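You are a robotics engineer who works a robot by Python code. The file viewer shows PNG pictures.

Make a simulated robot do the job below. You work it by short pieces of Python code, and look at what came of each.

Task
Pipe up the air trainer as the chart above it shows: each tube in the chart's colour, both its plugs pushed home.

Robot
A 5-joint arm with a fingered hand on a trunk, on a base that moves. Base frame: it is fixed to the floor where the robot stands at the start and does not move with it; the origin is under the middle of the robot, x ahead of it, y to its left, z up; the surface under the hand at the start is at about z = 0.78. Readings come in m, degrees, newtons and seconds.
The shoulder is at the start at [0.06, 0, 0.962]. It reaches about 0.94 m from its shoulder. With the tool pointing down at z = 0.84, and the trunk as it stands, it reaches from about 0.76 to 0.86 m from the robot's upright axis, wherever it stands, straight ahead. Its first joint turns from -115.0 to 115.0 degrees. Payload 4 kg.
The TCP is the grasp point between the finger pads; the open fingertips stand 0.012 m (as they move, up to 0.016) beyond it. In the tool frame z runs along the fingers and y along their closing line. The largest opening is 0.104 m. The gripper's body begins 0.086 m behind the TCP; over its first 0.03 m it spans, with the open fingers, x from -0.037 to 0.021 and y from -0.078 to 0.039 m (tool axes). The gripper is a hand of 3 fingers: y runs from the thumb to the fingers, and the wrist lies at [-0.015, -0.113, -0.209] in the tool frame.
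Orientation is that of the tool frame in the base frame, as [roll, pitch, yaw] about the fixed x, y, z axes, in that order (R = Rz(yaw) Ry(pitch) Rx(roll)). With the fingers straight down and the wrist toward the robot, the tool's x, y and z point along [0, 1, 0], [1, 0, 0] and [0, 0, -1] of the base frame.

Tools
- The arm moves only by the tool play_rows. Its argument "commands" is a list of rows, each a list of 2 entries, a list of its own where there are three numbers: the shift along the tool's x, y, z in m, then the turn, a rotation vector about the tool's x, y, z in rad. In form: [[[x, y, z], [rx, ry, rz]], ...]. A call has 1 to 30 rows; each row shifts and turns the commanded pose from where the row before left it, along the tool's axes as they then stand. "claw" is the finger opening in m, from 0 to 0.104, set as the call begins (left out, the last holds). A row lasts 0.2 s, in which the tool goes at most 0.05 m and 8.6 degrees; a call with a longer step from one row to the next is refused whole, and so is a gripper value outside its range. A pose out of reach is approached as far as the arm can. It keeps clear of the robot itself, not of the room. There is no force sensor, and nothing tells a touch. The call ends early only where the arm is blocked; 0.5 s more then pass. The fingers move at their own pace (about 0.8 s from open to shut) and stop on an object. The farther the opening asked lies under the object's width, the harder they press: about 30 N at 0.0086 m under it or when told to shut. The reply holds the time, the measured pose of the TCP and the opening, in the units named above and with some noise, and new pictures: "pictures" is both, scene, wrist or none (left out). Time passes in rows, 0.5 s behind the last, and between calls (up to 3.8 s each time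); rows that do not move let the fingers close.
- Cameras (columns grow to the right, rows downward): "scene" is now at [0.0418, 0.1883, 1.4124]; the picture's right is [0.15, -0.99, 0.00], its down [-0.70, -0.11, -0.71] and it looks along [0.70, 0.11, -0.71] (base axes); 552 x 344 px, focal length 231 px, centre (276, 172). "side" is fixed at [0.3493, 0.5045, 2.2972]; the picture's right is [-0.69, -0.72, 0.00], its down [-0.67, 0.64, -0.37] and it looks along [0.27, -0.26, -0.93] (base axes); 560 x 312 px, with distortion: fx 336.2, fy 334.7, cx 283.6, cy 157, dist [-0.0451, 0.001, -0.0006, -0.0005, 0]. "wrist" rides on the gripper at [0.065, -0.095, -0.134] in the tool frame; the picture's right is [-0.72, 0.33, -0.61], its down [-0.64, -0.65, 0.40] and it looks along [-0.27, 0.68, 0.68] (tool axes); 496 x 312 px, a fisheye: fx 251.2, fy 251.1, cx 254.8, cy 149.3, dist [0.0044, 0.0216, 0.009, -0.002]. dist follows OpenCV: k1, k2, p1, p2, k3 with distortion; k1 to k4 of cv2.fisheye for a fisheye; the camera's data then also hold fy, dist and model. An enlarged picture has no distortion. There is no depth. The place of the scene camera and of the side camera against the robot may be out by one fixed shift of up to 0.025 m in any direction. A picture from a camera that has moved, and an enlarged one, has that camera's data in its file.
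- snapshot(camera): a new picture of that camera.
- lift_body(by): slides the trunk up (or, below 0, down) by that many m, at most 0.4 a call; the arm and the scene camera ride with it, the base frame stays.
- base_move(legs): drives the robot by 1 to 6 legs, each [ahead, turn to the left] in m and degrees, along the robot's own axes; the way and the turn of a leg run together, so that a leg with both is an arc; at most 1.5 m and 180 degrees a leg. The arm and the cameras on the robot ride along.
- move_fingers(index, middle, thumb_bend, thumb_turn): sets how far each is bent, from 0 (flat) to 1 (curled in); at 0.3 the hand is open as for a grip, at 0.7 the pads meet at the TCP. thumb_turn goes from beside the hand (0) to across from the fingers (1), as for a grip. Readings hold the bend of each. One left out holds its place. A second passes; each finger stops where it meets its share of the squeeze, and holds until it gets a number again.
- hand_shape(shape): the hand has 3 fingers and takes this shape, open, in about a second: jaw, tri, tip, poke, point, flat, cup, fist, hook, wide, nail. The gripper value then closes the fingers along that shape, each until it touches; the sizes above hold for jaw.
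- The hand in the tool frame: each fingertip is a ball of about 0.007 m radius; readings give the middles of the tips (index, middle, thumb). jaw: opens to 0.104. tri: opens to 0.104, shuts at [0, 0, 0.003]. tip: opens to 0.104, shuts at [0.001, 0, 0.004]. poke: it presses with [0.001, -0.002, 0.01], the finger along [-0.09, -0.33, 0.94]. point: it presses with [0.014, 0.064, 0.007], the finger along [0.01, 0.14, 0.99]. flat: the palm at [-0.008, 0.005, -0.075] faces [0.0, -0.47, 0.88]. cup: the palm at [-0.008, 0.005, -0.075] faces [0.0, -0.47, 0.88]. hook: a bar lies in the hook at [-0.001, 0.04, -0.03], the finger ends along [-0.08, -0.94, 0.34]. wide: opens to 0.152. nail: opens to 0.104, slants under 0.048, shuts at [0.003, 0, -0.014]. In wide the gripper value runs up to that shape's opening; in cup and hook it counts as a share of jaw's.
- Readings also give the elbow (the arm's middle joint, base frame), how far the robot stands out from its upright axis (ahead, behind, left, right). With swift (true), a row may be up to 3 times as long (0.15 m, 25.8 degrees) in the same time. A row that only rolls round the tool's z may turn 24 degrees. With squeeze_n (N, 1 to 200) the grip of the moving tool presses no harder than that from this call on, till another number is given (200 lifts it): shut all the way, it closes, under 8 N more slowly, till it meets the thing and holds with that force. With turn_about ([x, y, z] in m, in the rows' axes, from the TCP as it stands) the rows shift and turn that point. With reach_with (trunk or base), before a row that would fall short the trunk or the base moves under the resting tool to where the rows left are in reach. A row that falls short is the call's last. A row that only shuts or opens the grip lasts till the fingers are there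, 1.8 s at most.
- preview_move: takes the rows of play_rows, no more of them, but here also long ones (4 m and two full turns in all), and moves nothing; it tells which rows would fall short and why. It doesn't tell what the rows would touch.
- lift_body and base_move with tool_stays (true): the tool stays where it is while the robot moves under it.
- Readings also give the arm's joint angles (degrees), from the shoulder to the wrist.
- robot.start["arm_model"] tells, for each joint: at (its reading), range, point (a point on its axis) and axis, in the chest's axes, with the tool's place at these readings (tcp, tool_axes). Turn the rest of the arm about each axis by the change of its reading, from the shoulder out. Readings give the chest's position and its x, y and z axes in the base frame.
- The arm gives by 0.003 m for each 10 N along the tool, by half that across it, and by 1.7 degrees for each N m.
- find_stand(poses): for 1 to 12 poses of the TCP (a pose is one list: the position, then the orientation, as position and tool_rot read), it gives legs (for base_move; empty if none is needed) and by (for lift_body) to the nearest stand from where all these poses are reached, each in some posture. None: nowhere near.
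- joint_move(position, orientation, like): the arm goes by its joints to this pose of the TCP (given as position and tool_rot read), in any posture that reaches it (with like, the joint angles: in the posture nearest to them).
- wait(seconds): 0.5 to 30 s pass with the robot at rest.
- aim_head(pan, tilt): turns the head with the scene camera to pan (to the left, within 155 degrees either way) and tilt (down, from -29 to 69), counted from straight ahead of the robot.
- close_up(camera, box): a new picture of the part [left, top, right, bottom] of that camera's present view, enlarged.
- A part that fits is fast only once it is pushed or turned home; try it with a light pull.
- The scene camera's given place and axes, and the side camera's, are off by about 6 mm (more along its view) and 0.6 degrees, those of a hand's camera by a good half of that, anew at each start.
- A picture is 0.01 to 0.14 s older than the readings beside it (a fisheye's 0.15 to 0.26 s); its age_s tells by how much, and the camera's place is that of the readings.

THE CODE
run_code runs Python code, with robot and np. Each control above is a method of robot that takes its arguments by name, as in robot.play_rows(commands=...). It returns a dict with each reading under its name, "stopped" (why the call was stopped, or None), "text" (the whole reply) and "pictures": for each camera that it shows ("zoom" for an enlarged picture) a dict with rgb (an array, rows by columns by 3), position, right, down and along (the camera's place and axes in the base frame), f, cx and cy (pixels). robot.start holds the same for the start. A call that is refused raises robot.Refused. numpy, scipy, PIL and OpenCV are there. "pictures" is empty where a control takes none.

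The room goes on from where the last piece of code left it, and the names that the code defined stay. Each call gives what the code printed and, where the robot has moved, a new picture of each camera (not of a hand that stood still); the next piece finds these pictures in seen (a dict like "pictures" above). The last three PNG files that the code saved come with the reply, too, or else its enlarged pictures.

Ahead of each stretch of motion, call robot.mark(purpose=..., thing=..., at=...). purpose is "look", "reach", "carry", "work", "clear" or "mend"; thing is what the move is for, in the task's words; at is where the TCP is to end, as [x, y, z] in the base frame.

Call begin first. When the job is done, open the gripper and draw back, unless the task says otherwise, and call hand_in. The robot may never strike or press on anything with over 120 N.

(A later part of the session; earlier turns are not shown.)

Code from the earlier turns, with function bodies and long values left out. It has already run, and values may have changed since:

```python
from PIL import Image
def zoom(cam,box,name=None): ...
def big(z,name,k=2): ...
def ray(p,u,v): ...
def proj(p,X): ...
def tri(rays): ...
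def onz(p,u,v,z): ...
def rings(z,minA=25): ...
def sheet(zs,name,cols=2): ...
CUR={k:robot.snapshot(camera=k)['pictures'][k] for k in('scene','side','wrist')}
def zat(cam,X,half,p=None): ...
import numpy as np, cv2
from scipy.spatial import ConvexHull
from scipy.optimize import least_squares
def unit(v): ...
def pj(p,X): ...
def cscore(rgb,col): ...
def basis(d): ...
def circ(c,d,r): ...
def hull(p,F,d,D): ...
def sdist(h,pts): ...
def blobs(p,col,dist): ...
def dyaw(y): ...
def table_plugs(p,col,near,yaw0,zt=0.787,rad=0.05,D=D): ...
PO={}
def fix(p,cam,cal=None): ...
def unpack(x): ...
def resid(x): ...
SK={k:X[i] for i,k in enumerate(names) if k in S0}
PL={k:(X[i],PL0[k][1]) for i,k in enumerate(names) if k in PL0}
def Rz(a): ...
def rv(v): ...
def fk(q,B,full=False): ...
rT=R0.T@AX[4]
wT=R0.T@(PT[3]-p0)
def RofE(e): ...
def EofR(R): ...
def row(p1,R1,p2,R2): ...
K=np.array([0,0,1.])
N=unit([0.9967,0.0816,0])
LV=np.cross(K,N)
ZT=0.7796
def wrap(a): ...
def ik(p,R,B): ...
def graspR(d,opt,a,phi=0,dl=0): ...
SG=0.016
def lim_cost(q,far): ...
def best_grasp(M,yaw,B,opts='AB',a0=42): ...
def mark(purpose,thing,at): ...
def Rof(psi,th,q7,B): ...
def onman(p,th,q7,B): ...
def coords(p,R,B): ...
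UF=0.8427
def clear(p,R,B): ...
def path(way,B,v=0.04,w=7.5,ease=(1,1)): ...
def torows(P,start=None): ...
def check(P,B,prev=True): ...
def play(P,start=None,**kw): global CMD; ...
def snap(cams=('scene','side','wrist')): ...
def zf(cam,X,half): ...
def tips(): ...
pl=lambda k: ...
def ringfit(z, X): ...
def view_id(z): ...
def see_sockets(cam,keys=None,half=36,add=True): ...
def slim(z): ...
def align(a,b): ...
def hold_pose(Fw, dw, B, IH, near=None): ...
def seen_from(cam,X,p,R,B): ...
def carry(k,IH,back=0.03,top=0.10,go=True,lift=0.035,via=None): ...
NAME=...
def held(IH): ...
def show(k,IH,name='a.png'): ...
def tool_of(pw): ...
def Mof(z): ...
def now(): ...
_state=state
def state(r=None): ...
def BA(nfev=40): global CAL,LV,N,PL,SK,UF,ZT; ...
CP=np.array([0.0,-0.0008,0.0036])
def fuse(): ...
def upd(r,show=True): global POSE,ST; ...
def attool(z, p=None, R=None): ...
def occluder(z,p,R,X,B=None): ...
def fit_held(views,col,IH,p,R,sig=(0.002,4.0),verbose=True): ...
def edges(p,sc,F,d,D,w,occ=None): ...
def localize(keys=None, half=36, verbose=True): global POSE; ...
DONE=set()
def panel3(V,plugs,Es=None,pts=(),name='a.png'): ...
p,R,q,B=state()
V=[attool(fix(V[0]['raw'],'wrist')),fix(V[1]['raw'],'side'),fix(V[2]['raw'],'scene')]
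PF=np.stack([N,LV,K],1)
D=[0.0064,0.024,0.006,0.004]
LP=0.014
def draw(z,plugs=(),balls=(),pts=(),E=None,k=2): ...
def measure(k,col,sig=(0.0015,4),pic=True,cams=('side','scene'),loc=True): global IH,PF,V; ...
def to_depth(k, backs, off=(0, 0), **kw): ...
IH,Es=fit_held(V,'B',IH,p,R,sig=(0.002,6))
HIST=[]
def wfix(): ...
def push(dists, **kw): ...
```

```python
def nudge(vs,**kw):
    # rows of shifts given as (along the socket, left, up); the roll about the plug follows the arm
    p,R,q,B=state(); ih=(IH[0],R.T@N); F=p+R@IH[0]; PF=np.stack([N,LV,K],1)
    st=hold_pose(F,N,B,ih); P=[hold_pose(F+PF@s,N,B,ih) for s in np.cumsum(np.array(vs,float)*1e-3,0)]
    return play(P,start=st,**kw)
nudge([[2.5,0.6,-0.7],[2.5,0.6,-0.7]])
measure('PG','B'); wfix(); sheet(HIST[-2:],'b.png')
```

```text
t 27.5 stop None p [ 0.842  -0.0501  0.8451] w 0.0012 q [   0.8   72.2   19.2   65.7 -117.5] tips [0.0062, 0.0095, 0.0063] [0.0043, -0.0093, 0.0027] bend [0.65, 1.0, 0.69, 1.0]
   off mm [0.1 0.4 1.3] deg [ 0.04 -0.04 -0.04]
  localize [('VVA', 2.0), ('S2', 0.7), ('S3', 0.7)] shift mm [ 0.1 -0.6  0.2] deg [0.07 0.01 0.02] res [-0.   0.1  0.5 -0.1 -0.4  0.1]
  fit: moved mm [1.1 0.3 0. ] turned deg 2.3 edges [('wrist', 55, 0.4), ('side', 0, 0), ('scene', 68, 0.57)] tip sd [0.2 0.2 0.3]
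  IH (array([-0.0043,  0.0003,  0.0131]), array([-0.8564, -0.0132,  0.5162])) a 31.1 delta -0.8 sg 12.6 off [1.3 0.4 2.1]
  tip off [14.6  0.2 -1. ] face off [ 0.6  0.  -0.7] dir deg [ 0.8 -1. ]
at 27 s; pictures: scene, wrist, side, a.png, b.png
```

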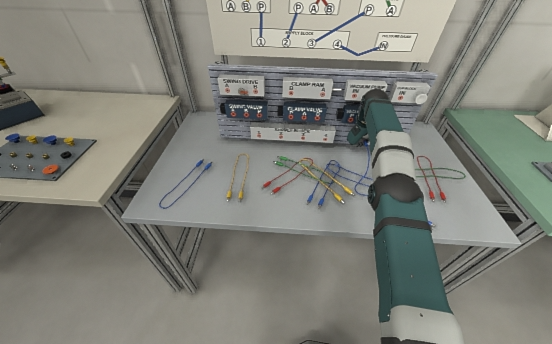

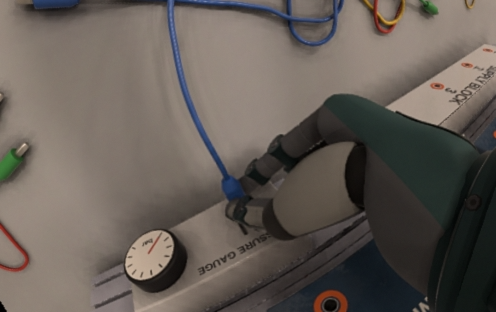

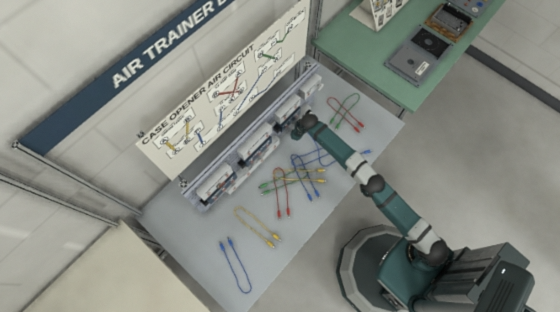

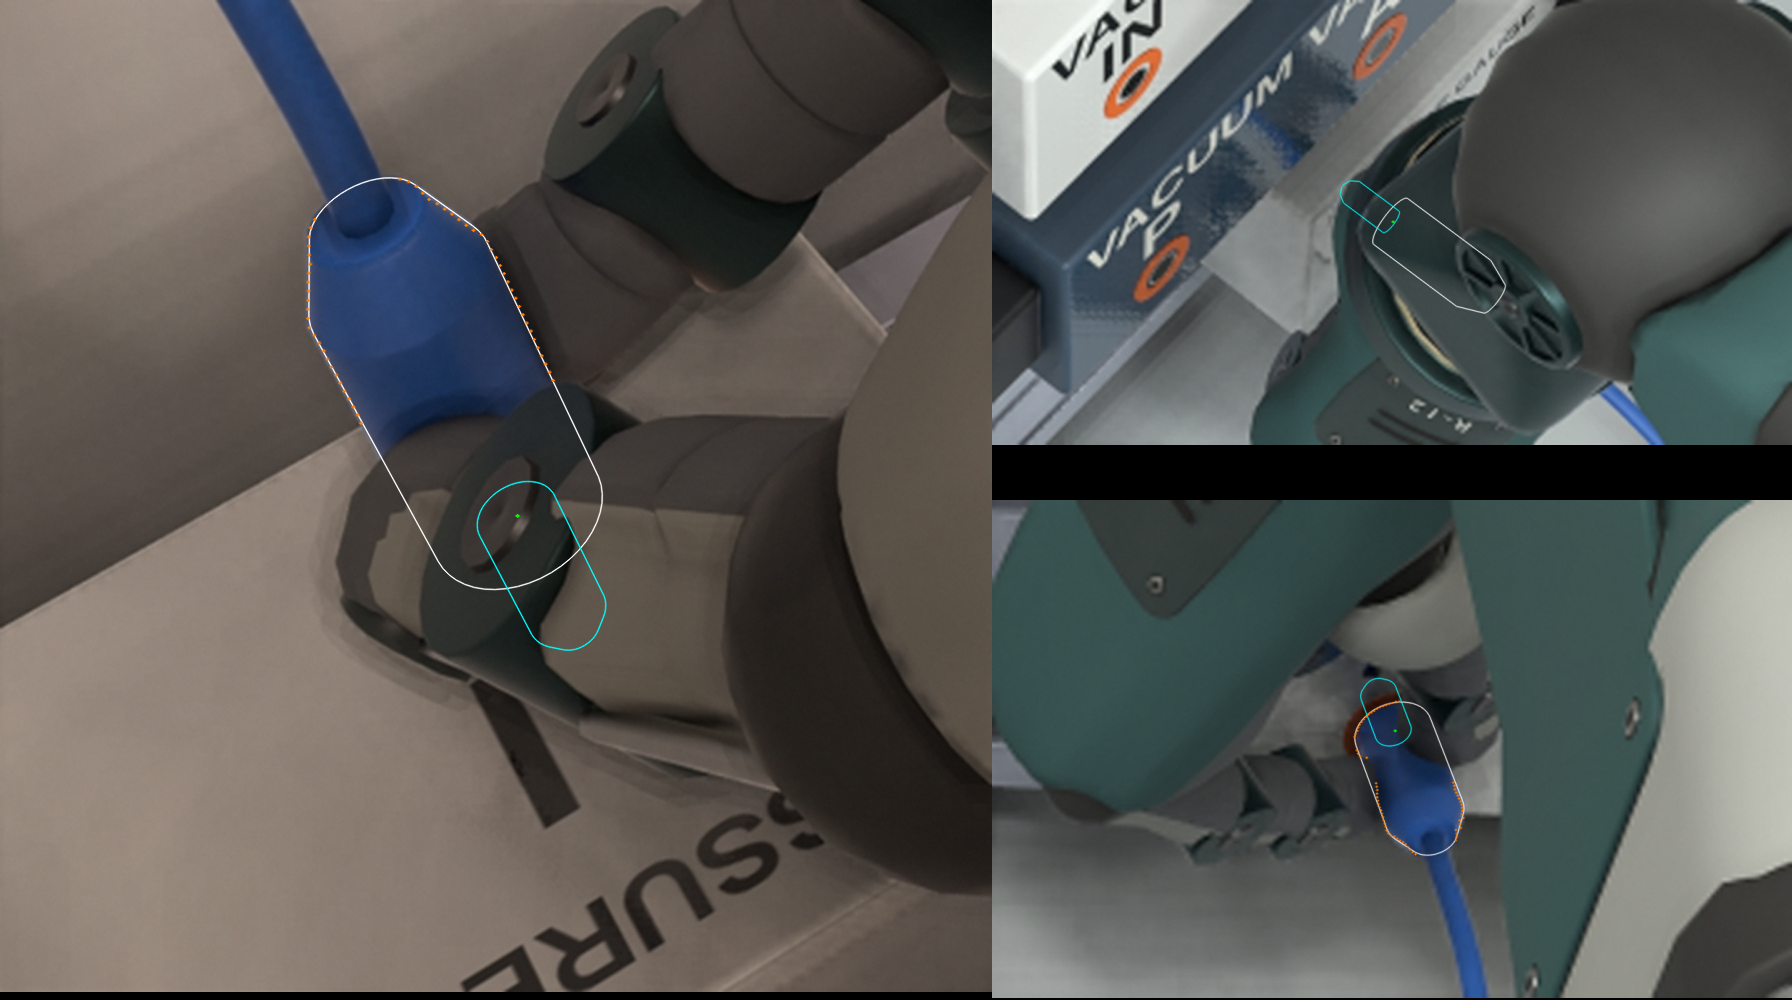

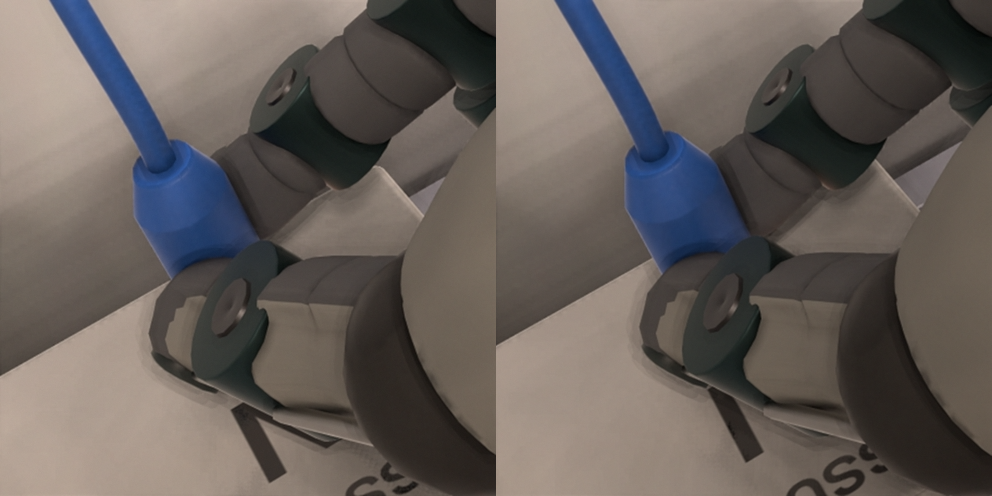

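```python
nudge([[-4,-0.6,0.7],[-4,-0.6,0.7],[-3,0,0]])
measure('PG','B',sig=(0.003,4)); wfix(); sheet(HIST[-2:],'b.png')
```

```text
t 28.4 stop None p [ 0.8368 -0.0513  0.8434] w 0.0007 q [   1.    65.1   33.    58.2 -117.9] tips [0.0046, 0.0104, 0.0056] [0.0003, -0.0097, 0.0032] bend [0.65, 1.0, 0.69, 1.0]
   off mm [ 5.5  1.5 -3.2] deg [-0.06 -0.73  0.19]
  localize [('S2', 0.7), ('S3', 0.7)] shift mm [ 1.3 -0.4  0.5] deg [ 0.11  0.   -0.03] res [ 0.4 -0.2 -0.3  0.4]
  fit: moved mm [-3.3 -1.   0.4] turned deg 1.9 edges [('wrist', 53, 0.35), ('side', 0, 0), ('scene', 68, 0.63)] tip sd [0.2 0.2 0.3]
  IH (array([-0.0078, -0.0003,  0.0132]), array([-0.8687,  0.0091,  0.4952])) a 29.7 delta 0.5 sg 13.2 off [ 1.3 -0.8  2.3]
  tip off [13.6  0.9 -0.3] face off [-0.4  0.2 -0.3] dir deg [ 2.8 -0.2]
at 28 s; pictures: scene, wrist, side, a.png, b.png
```

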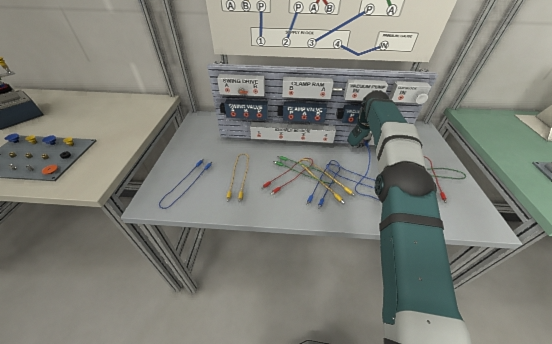

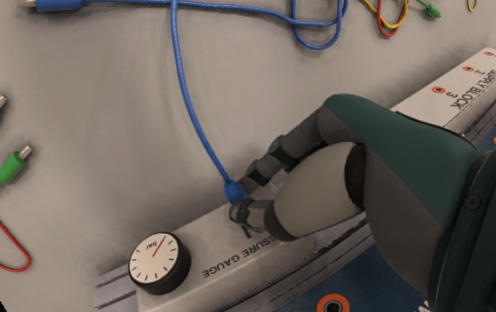

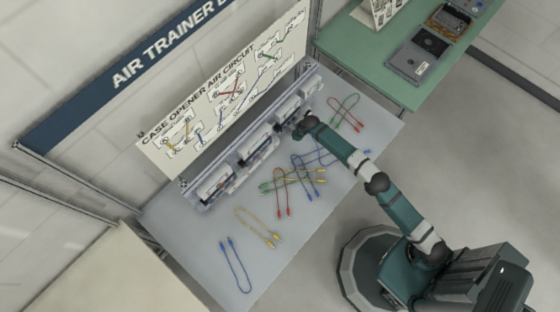

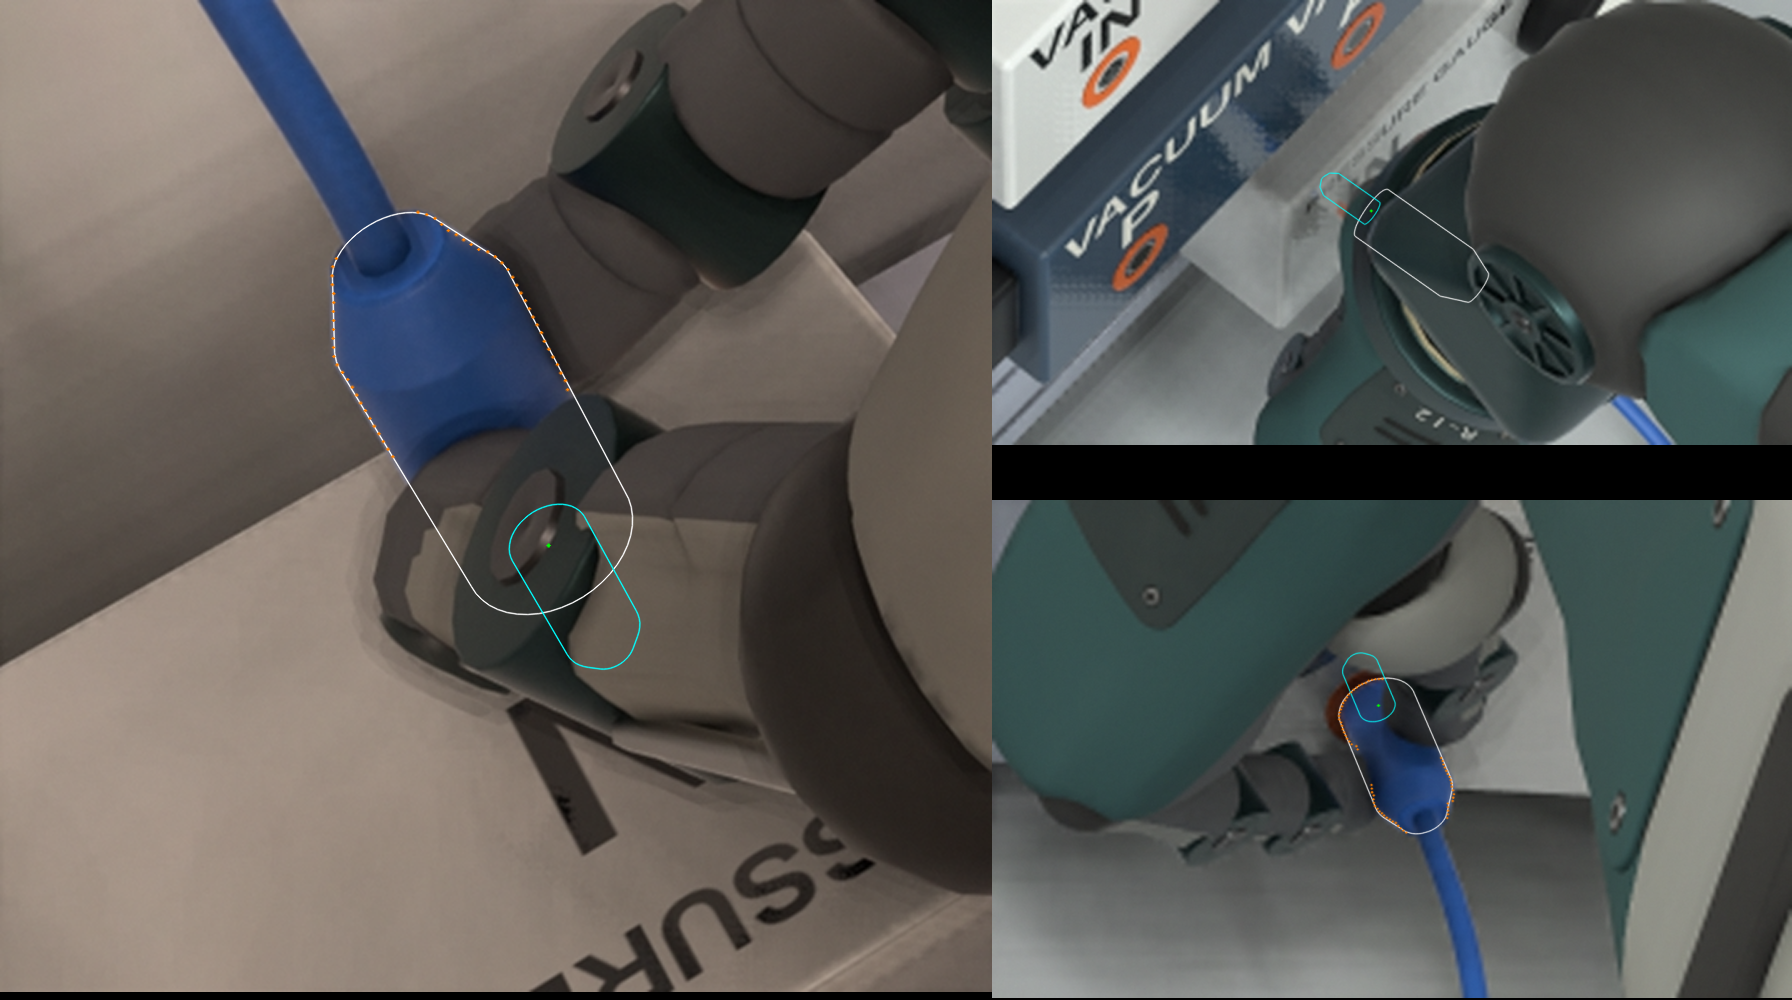

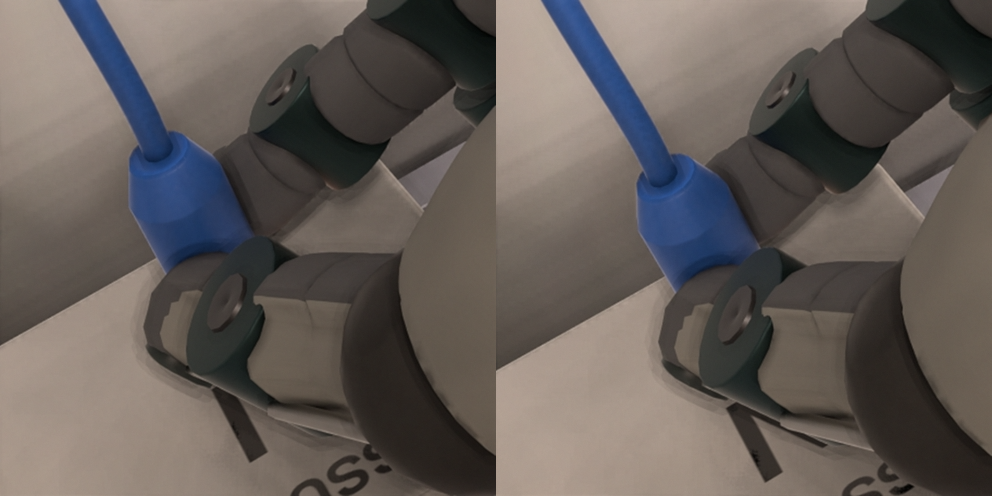

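```python
DONE.add('PG')
def find(col,near,rad=0.08,cams=('side','scene'),half=None,verbose=True):
    # plugs of this colour that lie on the bench near a place: (middle, yaw, camera, edges, residual)
    out=[]
    for cam in cams:
        z=zf(cam,near,half or (40 if cam!='wrist' else 55)); sc=cscore(z['rgb'],col); dist=(near-z['position'])@z['along']; zt=ZT+.006
        for b in blobs(z,col,dist):
            c=onz(z,*b.mean(0),zt)
            if np.linalg.norm((c-near)[:2])>rad or len(b)<0.00012*(z['f']/dist)**2: continue
            W=np.array([onz(z,*u,zt)[:2] for u in b[::max(1,len(b)//80)]]); ax=np.linalg.svd(W-W.mean(0))[2][0]; best=None
            for y0 in np.arctan2(ax[1],ax[0])+np.array([0,np.pi]):
                x=np.r_[(c+dyaw(y0)*0.0145)[:2],y0]
                for w in(0.004,0.003,0.002,0.0012):
                    E=edges(z,sc,np.r_[x[:2],zt],dyaw(x[2]),D,max(2,w*z['f']/dist))
                    if len(E)<15: break
                    s=least_squares(lambda x:sdist(hull(z,np.r_[x[:2],zt],dyaw(x[2]),D),E)+0.3,x,loss='cauchy',f_scale=0.7,x_scale=[.001,.001,.05]); x=s.x
                else:
                    sco=(abs(s.fun)<0.7*max(1,z['f']/dist/4000)).sum()
                    if best is None or sco>best[3]: best=(np.r_[x[:2],zt]-dyaw(x[2])*.015,wrap(x[2]),cam,sco,z)
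            if best: 
                out.append(best)
                if verbose: print('  found',col,cam,best[0],'yaw %.1f'%np.degrees(best[1]),'good edges',best[3])
    return out
def over(X,half=(70,90),plugs=(),name='a.png'):
    sheet([draw(zf('side',X,half[0]),plugs=plugs),draw(zf('scene',X,half[1]),plugs=plugs)],name,1)
snap(); fs=find('B',np.array([0.55,-0.17,0.787]),0.12)
over(np.array([0.62,-0.1,0.787]),plugs=[(f[0]+dyaw(f[1])*.015,dyaw(f[1])) for f in fs])
```

```text
found B side [ 0.5284 -0.2171  0.7877] yaw -119.4 good edges 111
at 28 s; pictures: a.png
```

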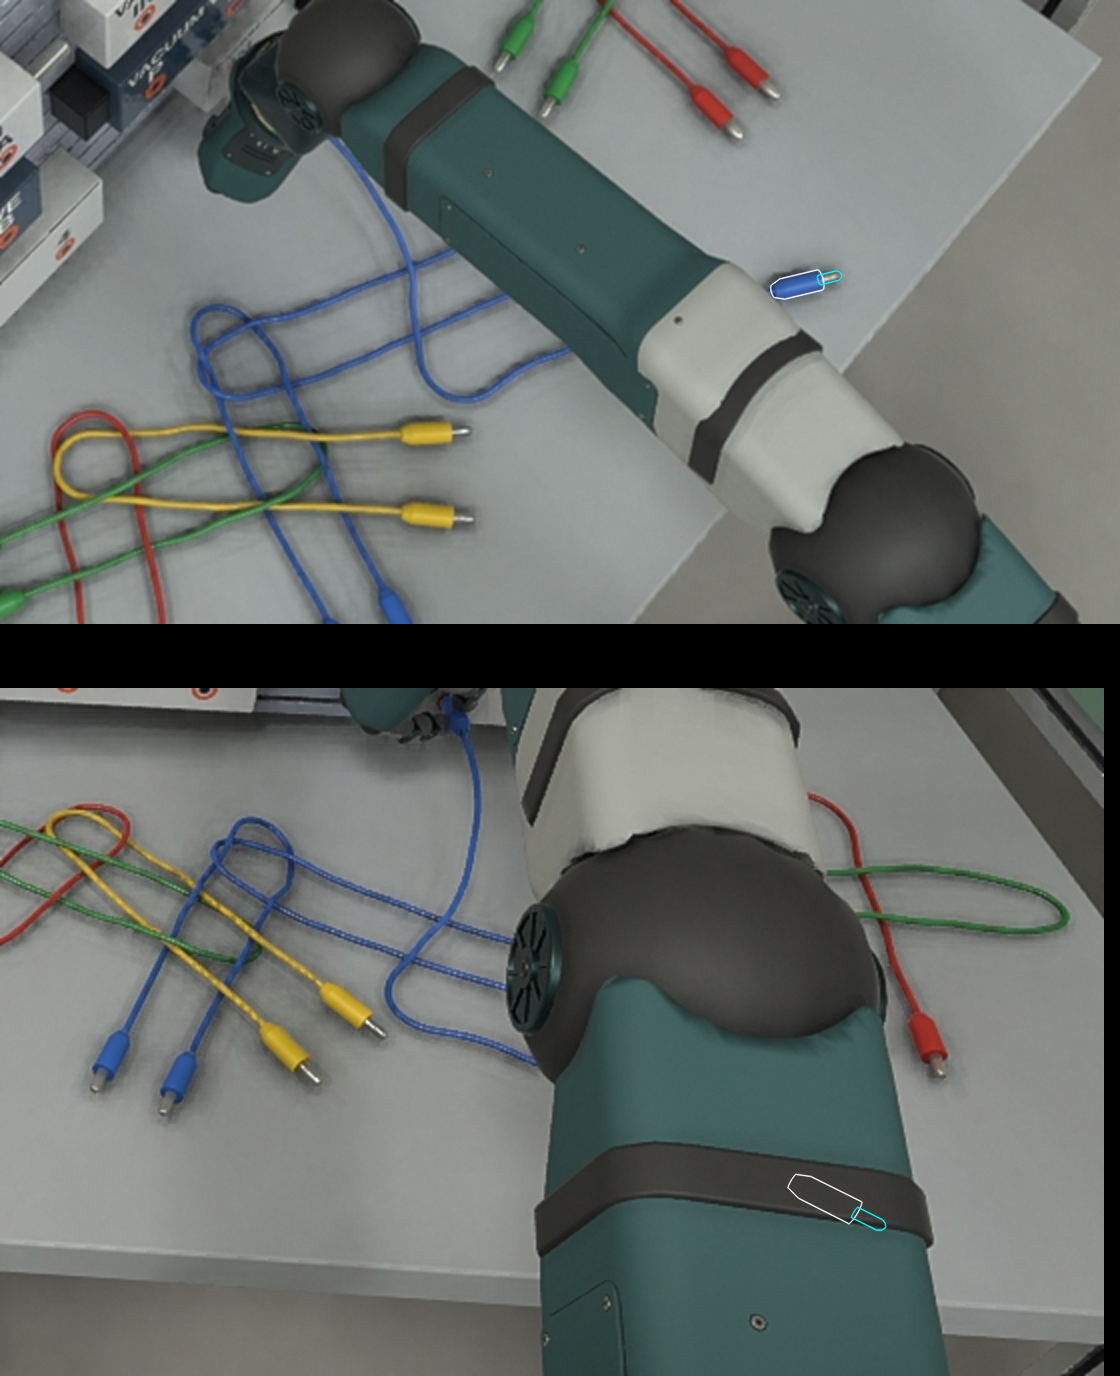

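```python
A0={'A':32,'B':39}
def best_grasp(M,yaw,B,opts='AB',sg=None):
    d=dyaw(yaw); out=[]; sg=sg or SG
    for opt in opts:
        a0=A0[opt]
        def mk(x): R=graspR(d,opt,*np.radians(x)); return M-d*(sg-0.015)-R@CP,R
        def f(x):
            q,e,far=ik(*mk(x),B); da=x[0]-a0
            return [np.degrees(e)*20,da/(6 if da>0 else (4 if opt=='A' else 2)),x[1]/3,x[2]/7]
        s=least_squares(f,[a0,0,0],max_nfev=15); p,R=mk(s.x); q,e,far=ik(p,R,B); c=clear(p,R,B)
        out.append((2*s.cost+lim_cost(q,far)+max(0,0.03-c[1])*500,opt,s.x,p,R,q))
    return min(out,key=lambda o:o[0])
def ih_of(g,M,yaw): d=dyaw(yaw); return g[4].T@(M+d*.015-g[3]),g[4].T@d
def ins_cost(k,ih,B):
    h=hold_pose(SK[k]+N*0.012,N,B,ih)
    if h is None: return 100,None
    q,e,far=ik(*h,B); pit=np.degrees(np.arcsin(-(h[1]@rT)[2]))
    return lim_cost(q,far)+max(0,32-pit)**2/30,q
def rate(jobs,B):
    tot=0; info=[]
    for M,yaw,k in jobs:
        g=best_grasp(M,yaw,B); c,q=ins_cost(k,ih_of(g,M,yaw),B); tot+=min(g[0]+c,25); info.append((k,g[1],round(float(g[0]),1),g[2].round(0).tolist(),round(float(c),1)))
    return tot,info
B4a=fs[0][:2]
jobs=[(*B4a,'S4'),(*PL['B3b'],'S3'),(*PL['B3a'],'VVP'),(*PL['B2a'],'S2'),(*PL['G1b'],'VVA')]
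for h in(0.05,0.12,0.2):
  for bx,by in[(0.12,-0.15),(0.18,-0.15),(0.12,-0.22),(0.18,-0.22),(0.15,-0.3)]:
    t,info=rate(jobs,np.array([bx,by,0.963+h,0.15])); print(h,bx,by,round(t,1),info)
```

```text
0.05 0.12 -0.15 57.2 [('S4', 'B', 5.0, [38.0, -1.0, -15.0], 0.0), ('S3', 'A', 56.6, [15.0, 3.0, 43.0], 230.5), ('VVP', 'B', 23.9, [39.0, -1.0, -6.0], 0.0), ('S2', 'A', 0.0, [33.0, -0.0, -1.0], 0.0), ('VVA', 'B', 3.2, [43.0, 1.0, 11.0], 0.0)]
0.05 0.18 -0.15 58.2 [('S4', 'B', 5.8, [38.0, -1.0, -16.0], 0.0), ('S3', 'B', 43.2, [39.0, -1.0, -9.0], 0.0), ('VVP', 'B', 22.4, [39.0, -0.0, -5.0], 0.0), ('S2', 'A', 0.1, [31.0, 0.0, 2.0], 0.0), ('VVA', 'B', 4.8, [44.0, 1.0, 14.0], 0.0)]
0.05 0.12 -0.22 75.6 [('S4', 'B', 0.4, [39.0, -0.0, -4.0], 0.0), ('S3', 'A', 71.4, [12.0, 3.0, 48.0], 291.3), ('VVP', 'B', 19.4, [40.0, 0.0, 1.0], 0.0), ('S2', 'A', 103.8, [31.0, 0.0, 4.0], 145.2), ('VVA', 'B', 5.7, [45.0, 1.0, 15.0], 0.0)]
0.05 0.18 -0.22 53.9 [('S4', 'B', 0.2, [39.0, -0.0, -3.0], 0.0), ('S3', 'B', 36.5, [39.0, -0.0, -0.0], 0.0), ('VVP', 'B', 17.2, [40.0, 0.0, 3.0], 0.0), ('S2', 'A', 1.5, [30.0, 1.0, 8.0], 2.1), ('VVA', 'B', 7.9, [45.0, 2.0, 18.0], 0.0)]
0.05 0.15 -0.3 77.9 [('S4', 'B', 1.5, [42.0, 1.0, 8.0], 0.0), ('S3', 'B', 140.9, [41.0, 1.0, 6.0], 0.0), ('VVP', 'B', 16.2, [43.0, 1.0, 10.0], 0.0), ('S2', 'B', 85.1, [35.0, 2.0, -63.0], 329.8), ('VVA', 'B', 10.2, [46.0, 2.0, 20.0], 0.0)]
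0.12 0.12 -0.15 56.8 [('S4', 'B', 5.0, [38.0, -1.0, -15.0], 0.0), ('S3', 'A', 56.6, [15.0, 3.0, 43.0], 228.9), ('VVP', 'B', 23.5, [39.0, -1.0, -6.0], 0.0), ('S2', 'A', 0.0, [33.0, -0.0, -1.0], 0.0), ('VVA', 'B', 3.2, [43.0, 1.0, 11.0], 0.0)]
0.12 0.18 -0.15 58.2 [('S4', 'B', 5.8, [38.0, -1.0, -16.0], 0.0), ('S3', 'B', 43.2, [39.0, -1.0, -9.0], 0.0), ('VVP', 'B', 22.4, [39.0, -0.0, -5.0], 0.0), ('S2', 'A', 0.1, [31.0, 0.0, 2.0], 0.0), ('VVA', 'B', 4.8, [44.0, 1.0, 14.0], 0.0)]
0.12 0.12 -0.22 74.6 [('S4', 'B', 0.4, [39.0, -0.0, -4.0], 0.0), ('S3', 'A', 71.4, [12.0, 3.0, 48.0], 289.2), ('VVP', 'B', 18.4, [40.0, 0.0, 1.0], 0.0), ('S2', 'A', 1.9, [31.0, 0.0, 4.0], 143.8), ('VVA', 'B', 5.7, [45.0, 1.0, 15.0], 0.0)]
0.12 0.18 -0.22 52.9 [('S4', 'B', 0.2, [39.0, -0.0, -3.0], 0.0), ('S3', 'B', 36.4, [39.0, -0.0, -0.0], 0.0), ('VVP', 'B', 17.2, [40.0, 0.0, 3.0], 0.0), ('S2', 'A', 1.5, [30.0, 1.0, 8.0], 1.1), ('VVA', 'B', 7.9, [45.0, 2.0, 18.0], 0.0)]
0.12 0.15 -0.3 76.7 [('S4', 'B', 1.5, [42.0, 1.0, 8.0], 0.0), ('S3', 'B', 143.4, [41.0, 1.0, 6.0], 0.0), ('VVP', 'B', 15.0, [43.0, 1.0, 10.0], 0.0), ('S2', 'B', 85.1, [35.0, 2.0, -63.0], 326.5), ('VVA', 'B', 10.2, [46.0, 2.0, 20.0], 0.0)]
0.2 0.12 -0.15 56.8 [('S4', 'B', 5.0, [38.0, -1.0, -15.0], 0.0), ('S3', 'A', 56.6, [15.0, 3.0, 43.0], 234.8), ('VVP', 'B', 23.5, [39.0, -1.0, -6.0], 0.0), ('S2', 'A', 0.0, [33.0, -0.0, -1.0], 0.0), ('VVA', 'B', 3.2, [43.0, 1.0, 11.0], 0.0)]
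0.2 0.18 -0.15 58.2 [('S4', 'B', 5.8, [38.0, -1.0, -16.0], 0.0), ('S3', 'B', 43.2, [39.0, -1.0, -9.0], 0.0), ('VVP', 'B', 22.4, [39.0, -0.0, -5.0], 0.0), ('S2', 'A', 0.1, [31.0, 0.0, 2.0], 0.0), ('VVA', 'B', 4.8, [44.0, 1.0, 14.0], 0.0)]
0.2 0.12 -0.22 74.7 [('S4', 'B', 0.4, [39.0, -0.0, -4.0], 0.0), ('S3', 'A', 71.4, [12.0, 3.0, 48.0], 295.2), ('VVP', 'B', 18.5, [40.0, 0.0, 1.0], 0.0), ('S2', 'A', 122.4, [31.0, 0.0, 4.0], 150.5), ('VVA', 'B', 5.7, [45.0, 1.0, 15.0], 0.0)]
0.2 0.18 -0.22 75.3 [('S4', 'B', 0.2, [39.0, -0.0, -3.0], 0.0), ('S3', 'B', 36.4, [39.0, -0.0, -0.0], 0.0), ('VVP', 'B', 17.2, [40.0, 0.0, 3.0], 0.0), ('S2', 'A', 1.5, [30.0, 1.0, 8.0], 107.5), ('VVA', 'B', 7.9, [45.0, 2.0, 18.0], 0.0)]
0.2 0.15 -0.3 77.9 [('S4', 'B', 1.5, [42.0, 1.0, 8.0], 0.0), ('S3', 'A', 157.9, [-10.0, -20.0, 15.0], 300.6), ('VVP', 'B', 16.2, [43.0, 1.0, 10.0], 0.0), ('S2', 'B', 85.1, [35.0, 2.0, -63.0], 330.8), ('VVA', 'B', 10.2, [46.0, 2.0, 20.0], 0.0)]
at 28 s; pictures: none, as the robot has not moved
```

```python
HS=[([0.001,0.019,0.004],.007),([0.001,-0.019,0.003],.008),([0.003,0.024,-0.016],.010),([0.006,0.031,-0.04],.011),([0.01,0.026,-0.08],.013),([0,-0.03,-0.012],.011),([0,-0.042,-0.04],.012),([0,-0.045,-0.07],.018),([-0.012,0.014,-0.033],.010),([-0.016,0.03,-0.045],.011),([-0.02,0.024,-0.085],.013),([-0.008,0.008,-0.097],.024),([-0.009,-0.025,-0.113],.03),([-0.014,-0.06,-0.138],.034),([-0.015,-0.085,-0.172],.038),(list(wT),.043),([0.072,-0.102,-0.143],.019),([0.035,-0.09,-0.15],.01)]
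HC=np.array([h[0] for h in HS]); HR=np.array([h[1] for h in HS])
p,R,q,B=state(); pts=fk(q,B,True)[2]
bl=[(p+R@c,r) for c,r in zip(HC,HR)]+[(pts[2]+(pts[3]-pts[2])*t,.046) for t in(0,.25,.5,.75)]
pw0=robot.start['pictures']; p_,R_,q_,B_=_state(robot.start); bl0=[(p_+R_@c,r) for c,r in zip(HC,HR)]
sheet([draw(zf('side',p+R@wT*.6,45),balls=bl),draw(zf('scene',p+R@wT*.6,70),balls=bl),draw(fix(PO['R2','side'][0],'side'),balls=bl0)],'a.png',2)
```

```text
at 28 s; pictures: none, as the robot has not moved
```

View /workdir/runs/start0/a.png

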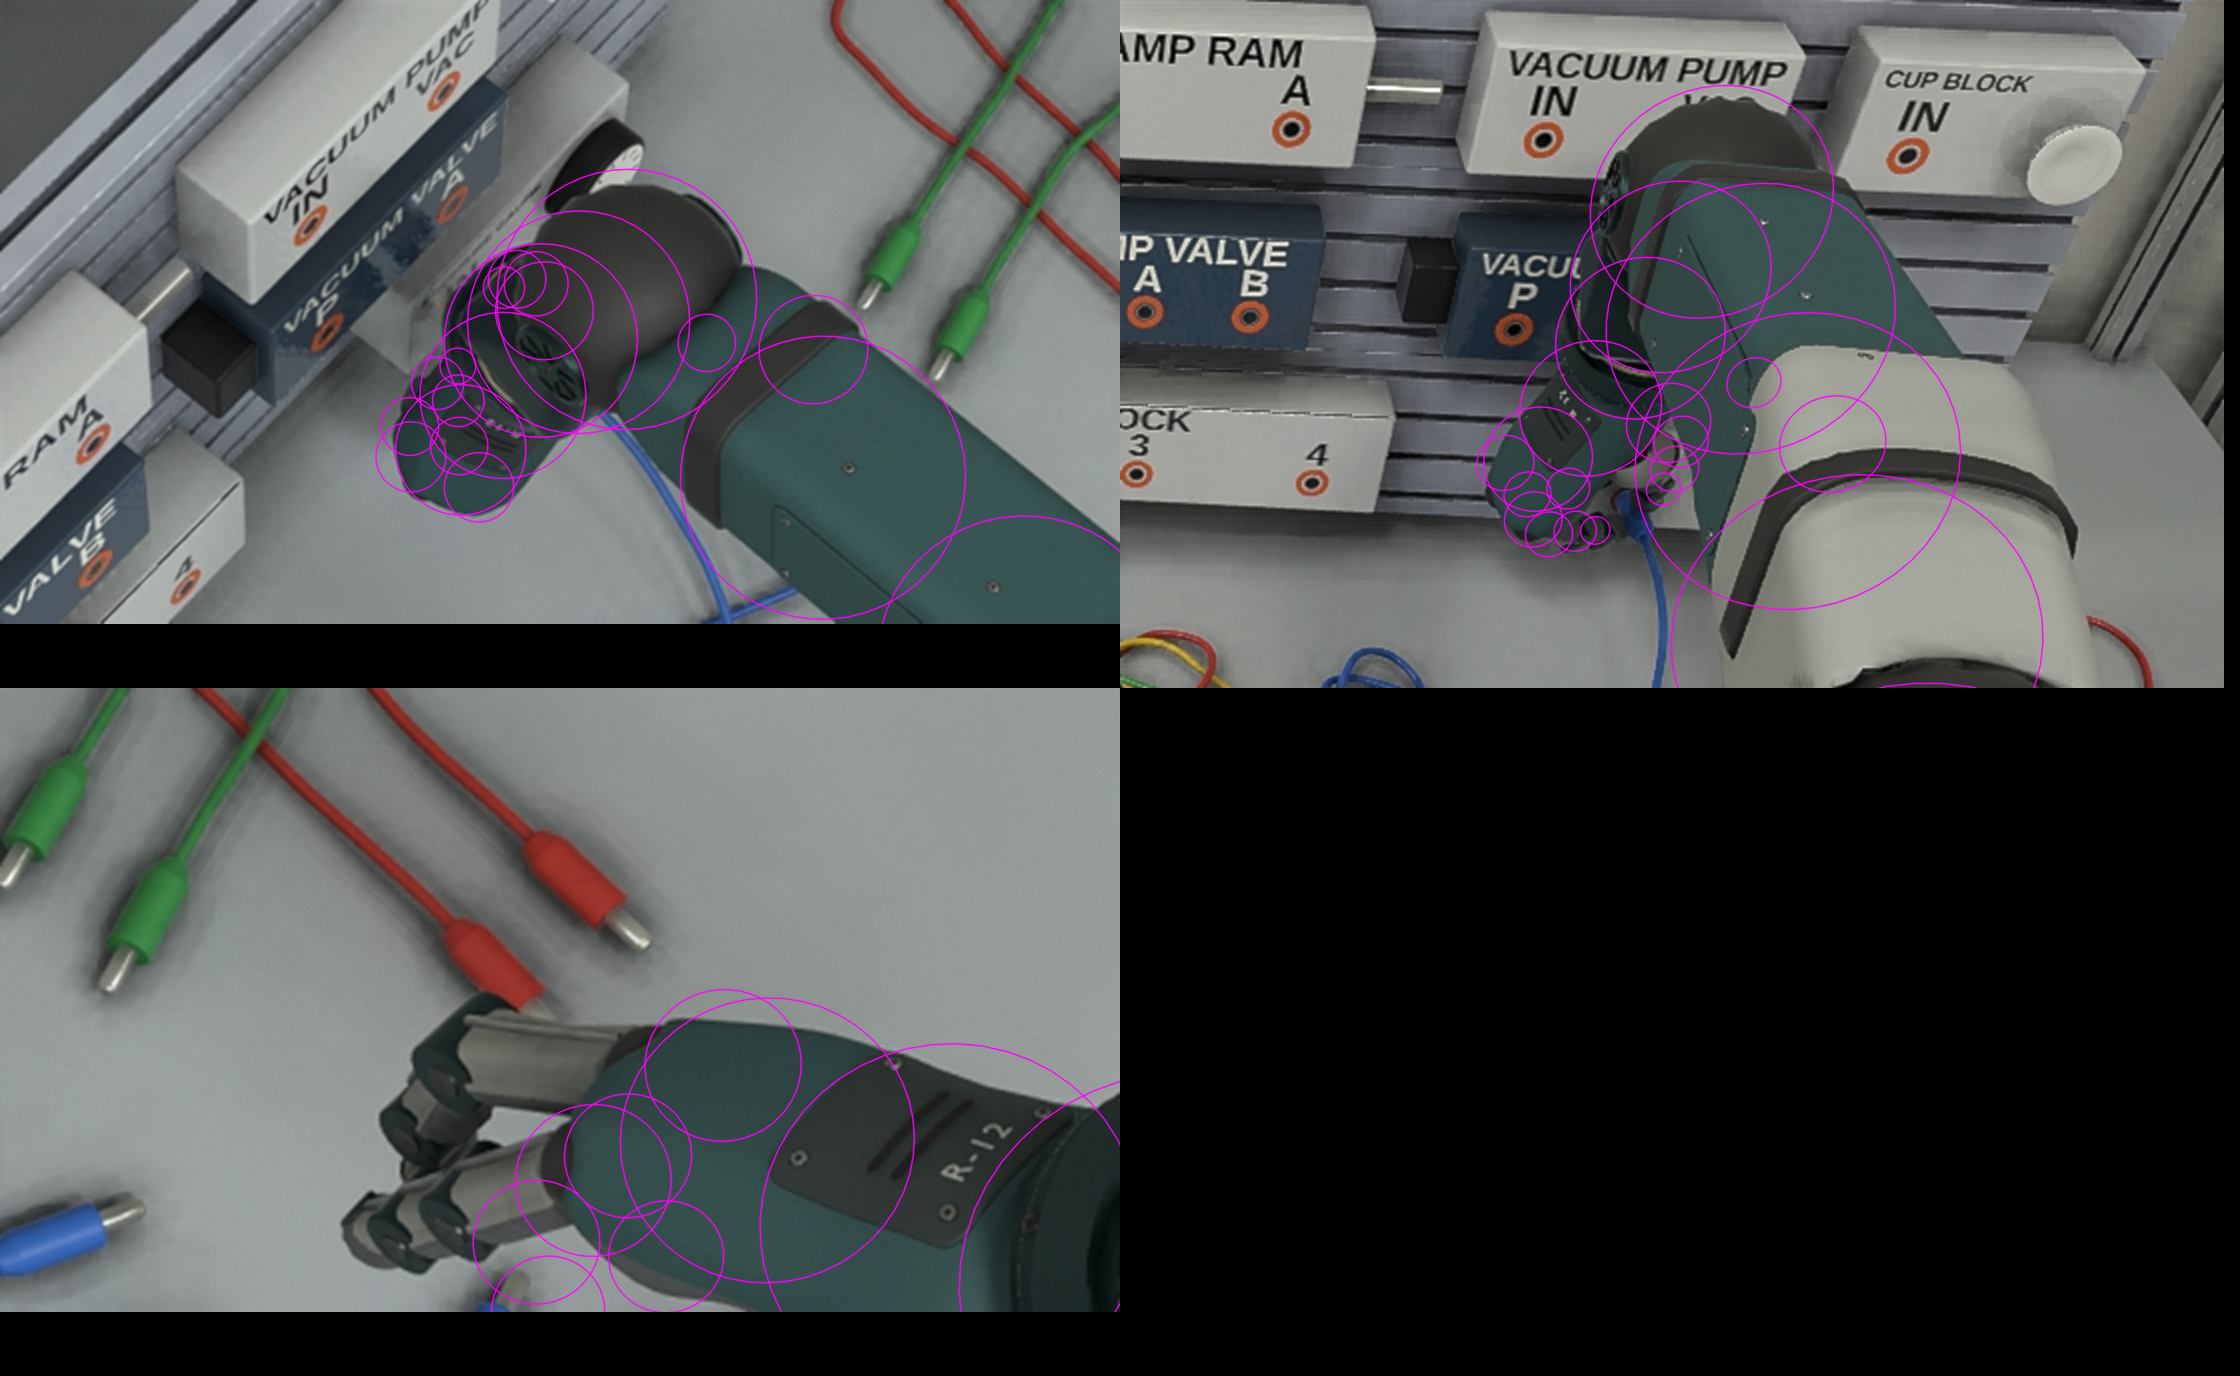

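```python
def obstacles(skip=None):
    C=[SK['PG']-LV*0.052-N*0.0,SK['CUP']-LV*0.05-N*0.012,(SK['SDA']+SK['SDB'])/2-N*0.0]; r=[0.026,0.024,0.02]
    for k in DONE:
        if k==skip: continue
        for t,rr in((0.008,.007),(0.022,.007),(0.036,.004),(0.05,.003)): C.append(SK[k]-N*t); r.append(rr)
    return np.array(C),np.array(r)
SKIP=None
def clear(p,R,B):
    q,e,far=ik(p,R,B); pts=fk(q,B,True)[2]
    C=np.vstack([p+HC@R.T]+[pts[2]+(pts[3]-pts[2])*t for t in(0,.25,.5,.75)]); r=np.r_[HR,[.052,.05,.048,.046]]
    dz=C[:,2]-r-ZT; dz[C@N+r<0.45]=1
    v=C@LV; du=np.hypot(np.maximum(UF-C@N,0),np.maximum(0,np.maximum(-0.285-v,v-0.47)))-r
    oc,orr=obstacles(SKIP); do=(np.linalg.norm(C[:,None]-oc[None],axis=2)-orr).min(1)-r
    return dz[2:].min(),min(du[2:].min(),do.min()),q,far
jobs=[(*B4a,'S4'),(*PL['B2a'],'S3'),(*PL['B2b'],'VVP'),(*PL['G1b'],'VVA')]
for h in(0.1,):
  for bx,by in[(0.12,-0.15),(0.18,-0.15),(0.12,-0.19),(0.15,-0.19),(0.12,-0.22),(0.18,-0.22),(0.15,-0.25)]:
    t,info=rate(jobs,np.array([bx,by,0.963+h,0.15])); print(h,bx,by,round(t,1),info)
```

```text
0.1 0.12 -0.15 8.7 [('S4', 'B', 5.0, [38.0, -1.0, -15.0], 0.0), ('S3', 'A', 0.0, [33.0, -0.0, -1.0], 0.0), ('VVP', 'A', 0.4, [34.0, -0.0, -4.0], 0.0), ('VVA', 'B', 3.2, [43.0, 1.0, 11.0], 0.0)]
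0.1 0.18 -0.15 10.8 [('S4', 'B', 5.8, [38.0, -1.0, -16.0], 0.0), ('S3', 'A', 0.1, [31.0, 0.0, 2.0], 0.0), ('VVP', 'A', 0.0, [32.0, -0.0, -0.0], 0.0), ('VVA', 'B', 4.8, [44.0, 1.0, 14.0], 0.0)]
0.1 0.12 -0.19 6.6 [('S4', 'B', 1.8, [39.0, -1.0, -9.0], 0.0), ('S3', 'A', 0.2, [32.0, 0.0, 2.0], 0.0), ('VVP', 'A', 0.0, [32.0, -0.0, -1.0], 0.0), ('VVA', 'B', 4.6, [44.0, 1.0, 14.0], 0.0)]
0.1 0.15 -0.19 7.6 [('S4', 'B', 1.8, [39.0, -1.0, -9.0], 0.0), ('S3', 'A', 0.3, [31.0, 0.0, 4.0], 0.0), ('VVP', 'A', 0.0, [32.0, 0.0, 1.0], 0.0), ('VVA', 'B', 5.5, [44.0, 1.0, 15.0], 0.0)]
0.1 0.12 -0.22 8.5 [('S4', 'B', 0.4, [39.0, -0.0, -4.0], 0.0), ('S3', 'A', 2.2, [31.0, 0.0, 4.0], 0.0), ('VVP', 'A', 0.1, [32.0, 0.0, 2.0], 0.0), ('VVA', 'B', 5.7, [45.0, 1.0, 15.0], 0.0)]
0.1 0.18 -0.22 10.4 [('S4', 'B', 0.2, [39.0, -0.0, -3.0], 0.0), ('S3', 'A', 1.5, [30.0, 1.0, 8.0], 0.0), ('VVP', 'A', 0.8, [31.0, 0.0, 6.0], 0.0), ('VVA', 'B', 7.9, [45.0, 2.0, 18.0], 0.0)]
0.1 0.15 -0.25 12.0 [('S4', 'B', 0.0, [39.0, 0.0, 1.0], 0.0), ('S3', 'A', 3.1, [30.0, 1.0, 8.0], 0.1), ('VVP', 'A', 0.8, [31.0, 0.0, 6.0], 0.0), ('VVA', 'B', 8.0, [45.0, 2.0, 18.0], 0.0)]
at 28 s; pictures: none, as the robot has not moved
```

```python
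def leave(k,target,go=True,claw=0.024,via=(),out=0.04):
    # open, slide off the plug along the fingers, and go on to target (path coordinates)
    global SKIP
    p,R,q,B=state(); c0=coords(p,R,B); u=unit(-R[:,2]-0.3*N)
    c1=c0+np.r_[u*out,0,0]; 
    P=[(p,onman(p,c0[3],c0[4],B))]+path([c0,c1]+list(via)+[target],B)
    SKIP=k; ok=check(P,B); SKIP=None
    if ok and go:
        mark('clear','plug in socket '+NAME[k],target[:3]); play(P,start=P[0],claw=claw,squeeze_n=8)
    return P
B1_=np.array([0.13,-0.195,1.063,np.radians(5)])
g=best_grasp(*B4a,B1_); print(g[:3],np.degrees(g[5]))
cg=coords(g[3],g[4],B1_); p,R,q,B=state()
def same_arm(c,Bfrom,Bto): return np.r_[Rz(Bto[3]-Bfrom[3])@(c[:3]-Bfrom[:3])+Bto[:3],c[3:]]
tr=same_arm(cg+[0,0,0.22,0,0],B1_,B); print(tr,coords(p,R,B))
c0=coords(p,R,B); mid=c0*0.55+tr*0.45; mid[:3]=[0.68,-0.03,0.95]; mid[3:]=c0[3:]*.8+tr[3:]*.2
P=leave('PG',tr,go=False,via=[mid])
for p_,R_ in P[::2]: print(p_,np.degrees(clear(p_,R_,B)[2]).round(0),np.round(clear(p_,R_,B)[:2],3))
```

```text
(np.float64(1.2881503514454629), 'B', array([38.6328, -0.6631, -7.6852])) [   2.8105   55.2756   93.1339   83.5039 -127.5166]
[ 0.3962 -0.0537  0.9099  4.0477 -2.2256] [ 0.8381 -0.0517  0.8439  2.7275 -2.0575]
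rows 16 min table 0.044 panel 0.008 far 0.000 qmin [  -1.   28.   32.   51. -128.] qmax [   3.   66.   94.  107. -118.]
every row is in reach
[ 0.8381 -0.0517  0.8439] [   1.   66.   32.   59. -118.] [0.044 0.005]
[ 0.798  -0.0335  0.8728] [  -0.   52.   54.   51. -118.] [0.073 0.032]
[ 0.738  -0.0307  0.924 ] [  -1.   41.   63.   59. -119.] [0.126 0.094]
[ 0.6658 -0.0301  0.95  ] [  -1.   34.   69.   71. -120.] [0.155 0.166]
[ 0.5871 -0.0328  0.9485] [  -1.   29.   76.   82. -122.] [0.157 0.193]
[ 0.5164 -0.0383  0.942 ] [   0.   28.   82.   92. -124.] [0.156 0.206]
[ 0.4544 -0.0454  0.9295] [   1.   28.   88.  101. -126.] [0.153 0.216]
[ 0.4059 -0.0522  0.9138] [   2.   30.   93.  106. -127.] [0.153 0.226]
at 28 s; pictures: scene, wrist, side
```

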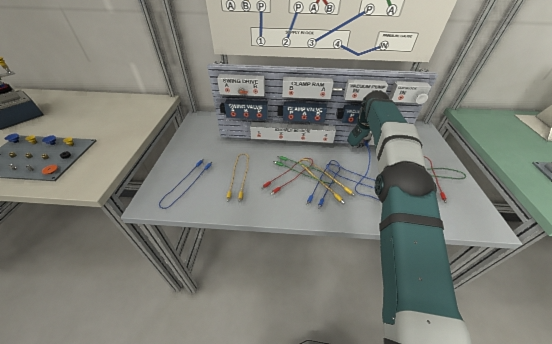

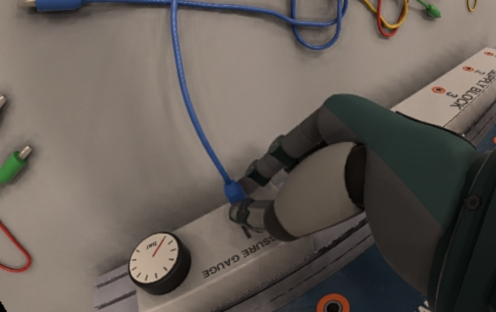

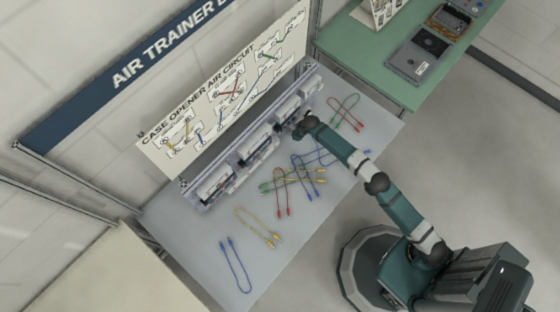

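```python
tr=same_arm(cg+[0,0,0.18,0,0],B1_,B); mid[2]=0.93
P=leave('PG',tr,via=[mid])
def seated(k,col,pic=True,name='a.png'):
    # depth of the plug in its socket, from the fixed cameras
    snap(('scene','side')); Vs=[zf('side',SK[k]-N*.01,14),zf('scene',SK[k]-N*.01,16)]; out=[]
    for z in Vs:
        sc=cscore(z['rgb'],col); x=np.zeros(2)
        for w in(0.004,0.002,0.0012,0.001):
            mk=lambda x:SK[k]+N*x[0]+LV*x[1]
            E=edges(z,sc,mk(x),N,D,max(2,w*z['f']/((SK[k]-z['position'])@z['along'])))
            if len(E)<15: break
            s=least_squares(lambda x:sdist(hull(z,mk(x),N,D),E)+0.3,x,loss='cauchy',f_scale=0.7,x_scale=.001); x=s.x
        out.append((z['cam'],(x*1000).round(1).tolist(),int((abs(s.fun)<0.8).sum()) if len(E)>=15 else 0))
    print('  seated',k,out)
    if pic: sheet([draw(z,plugs=[(SK[k],N)]) for z in Vs]+[draw(z) for z in Vs],name,2)
seated('PG','B')
```

```text
rows 16 min table 0.044 panel 0.008 far 0.000 qmin [  -1.   29.   32.   51. -128.] qmax [   3.   66.   96.  102. -118.]
every row is in reach
t 32.7 stop None p [ 0.3943 -0.0524  0.8715] w 0.0254 q [   2.5   34.1   95.8  102.5 -126.9] tips [0.0003, 0.0187, 0.004] [0.0001, -0.0204, 0.0037] bend [0.6, 0.93, 0.6, 1.0]
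   off mm [-2.   1.4  1.6] deg [-0.47  0.55 -0.06]
  seated PG [('side', [-0.1, -0.5], 76), ('scene', [-0.7, 0.0], 84)]
at 33 s; pictures: scene, wrist, side
```

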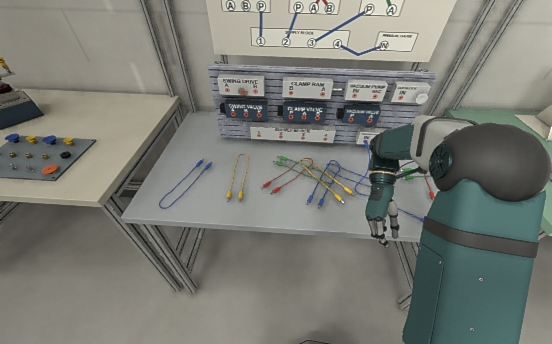

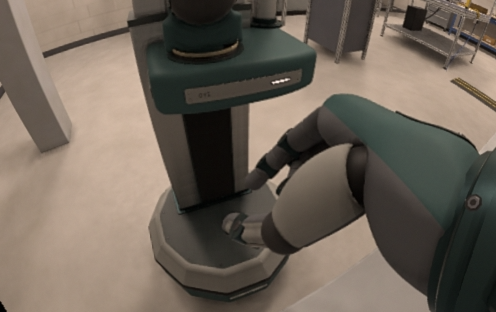

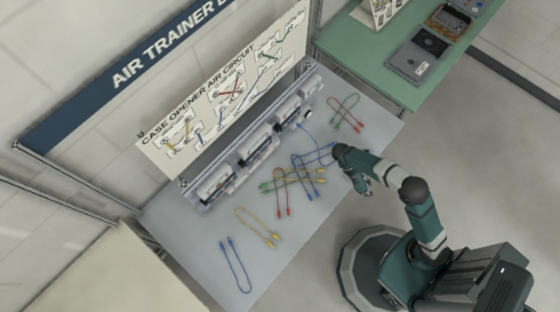

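```python
snap(); pw=fix(CUR['wrist'],'wrist')
for uv in[(40,152),(70,145),(310,45),(340,70),(365,55),(375,50),(445,68)]: print(uv,onz(pw,*uv,0))
im=Image.open('a.png'); im.resize((im.width*2//3,im.height*2//3),Image.LANCZOS).save('b.png')
```

```text
(40, 152) [-1.0508 -1.1188  0.    ]
(70, 145) [-1.0216 -0.8467  0.    ]
(310, 45) [-1.9715  1.7297  0.    ]
(340, 70) [-1.2554  1.6226  0.    ]
(365, 55) [-1.559   2.2988  0.    ]
(375, 50) [-1.6954  2.6382  0.    ]
(445, 68) [-1.0525  3.5742  0.    ]
at 33 s; pictures: b.png
```

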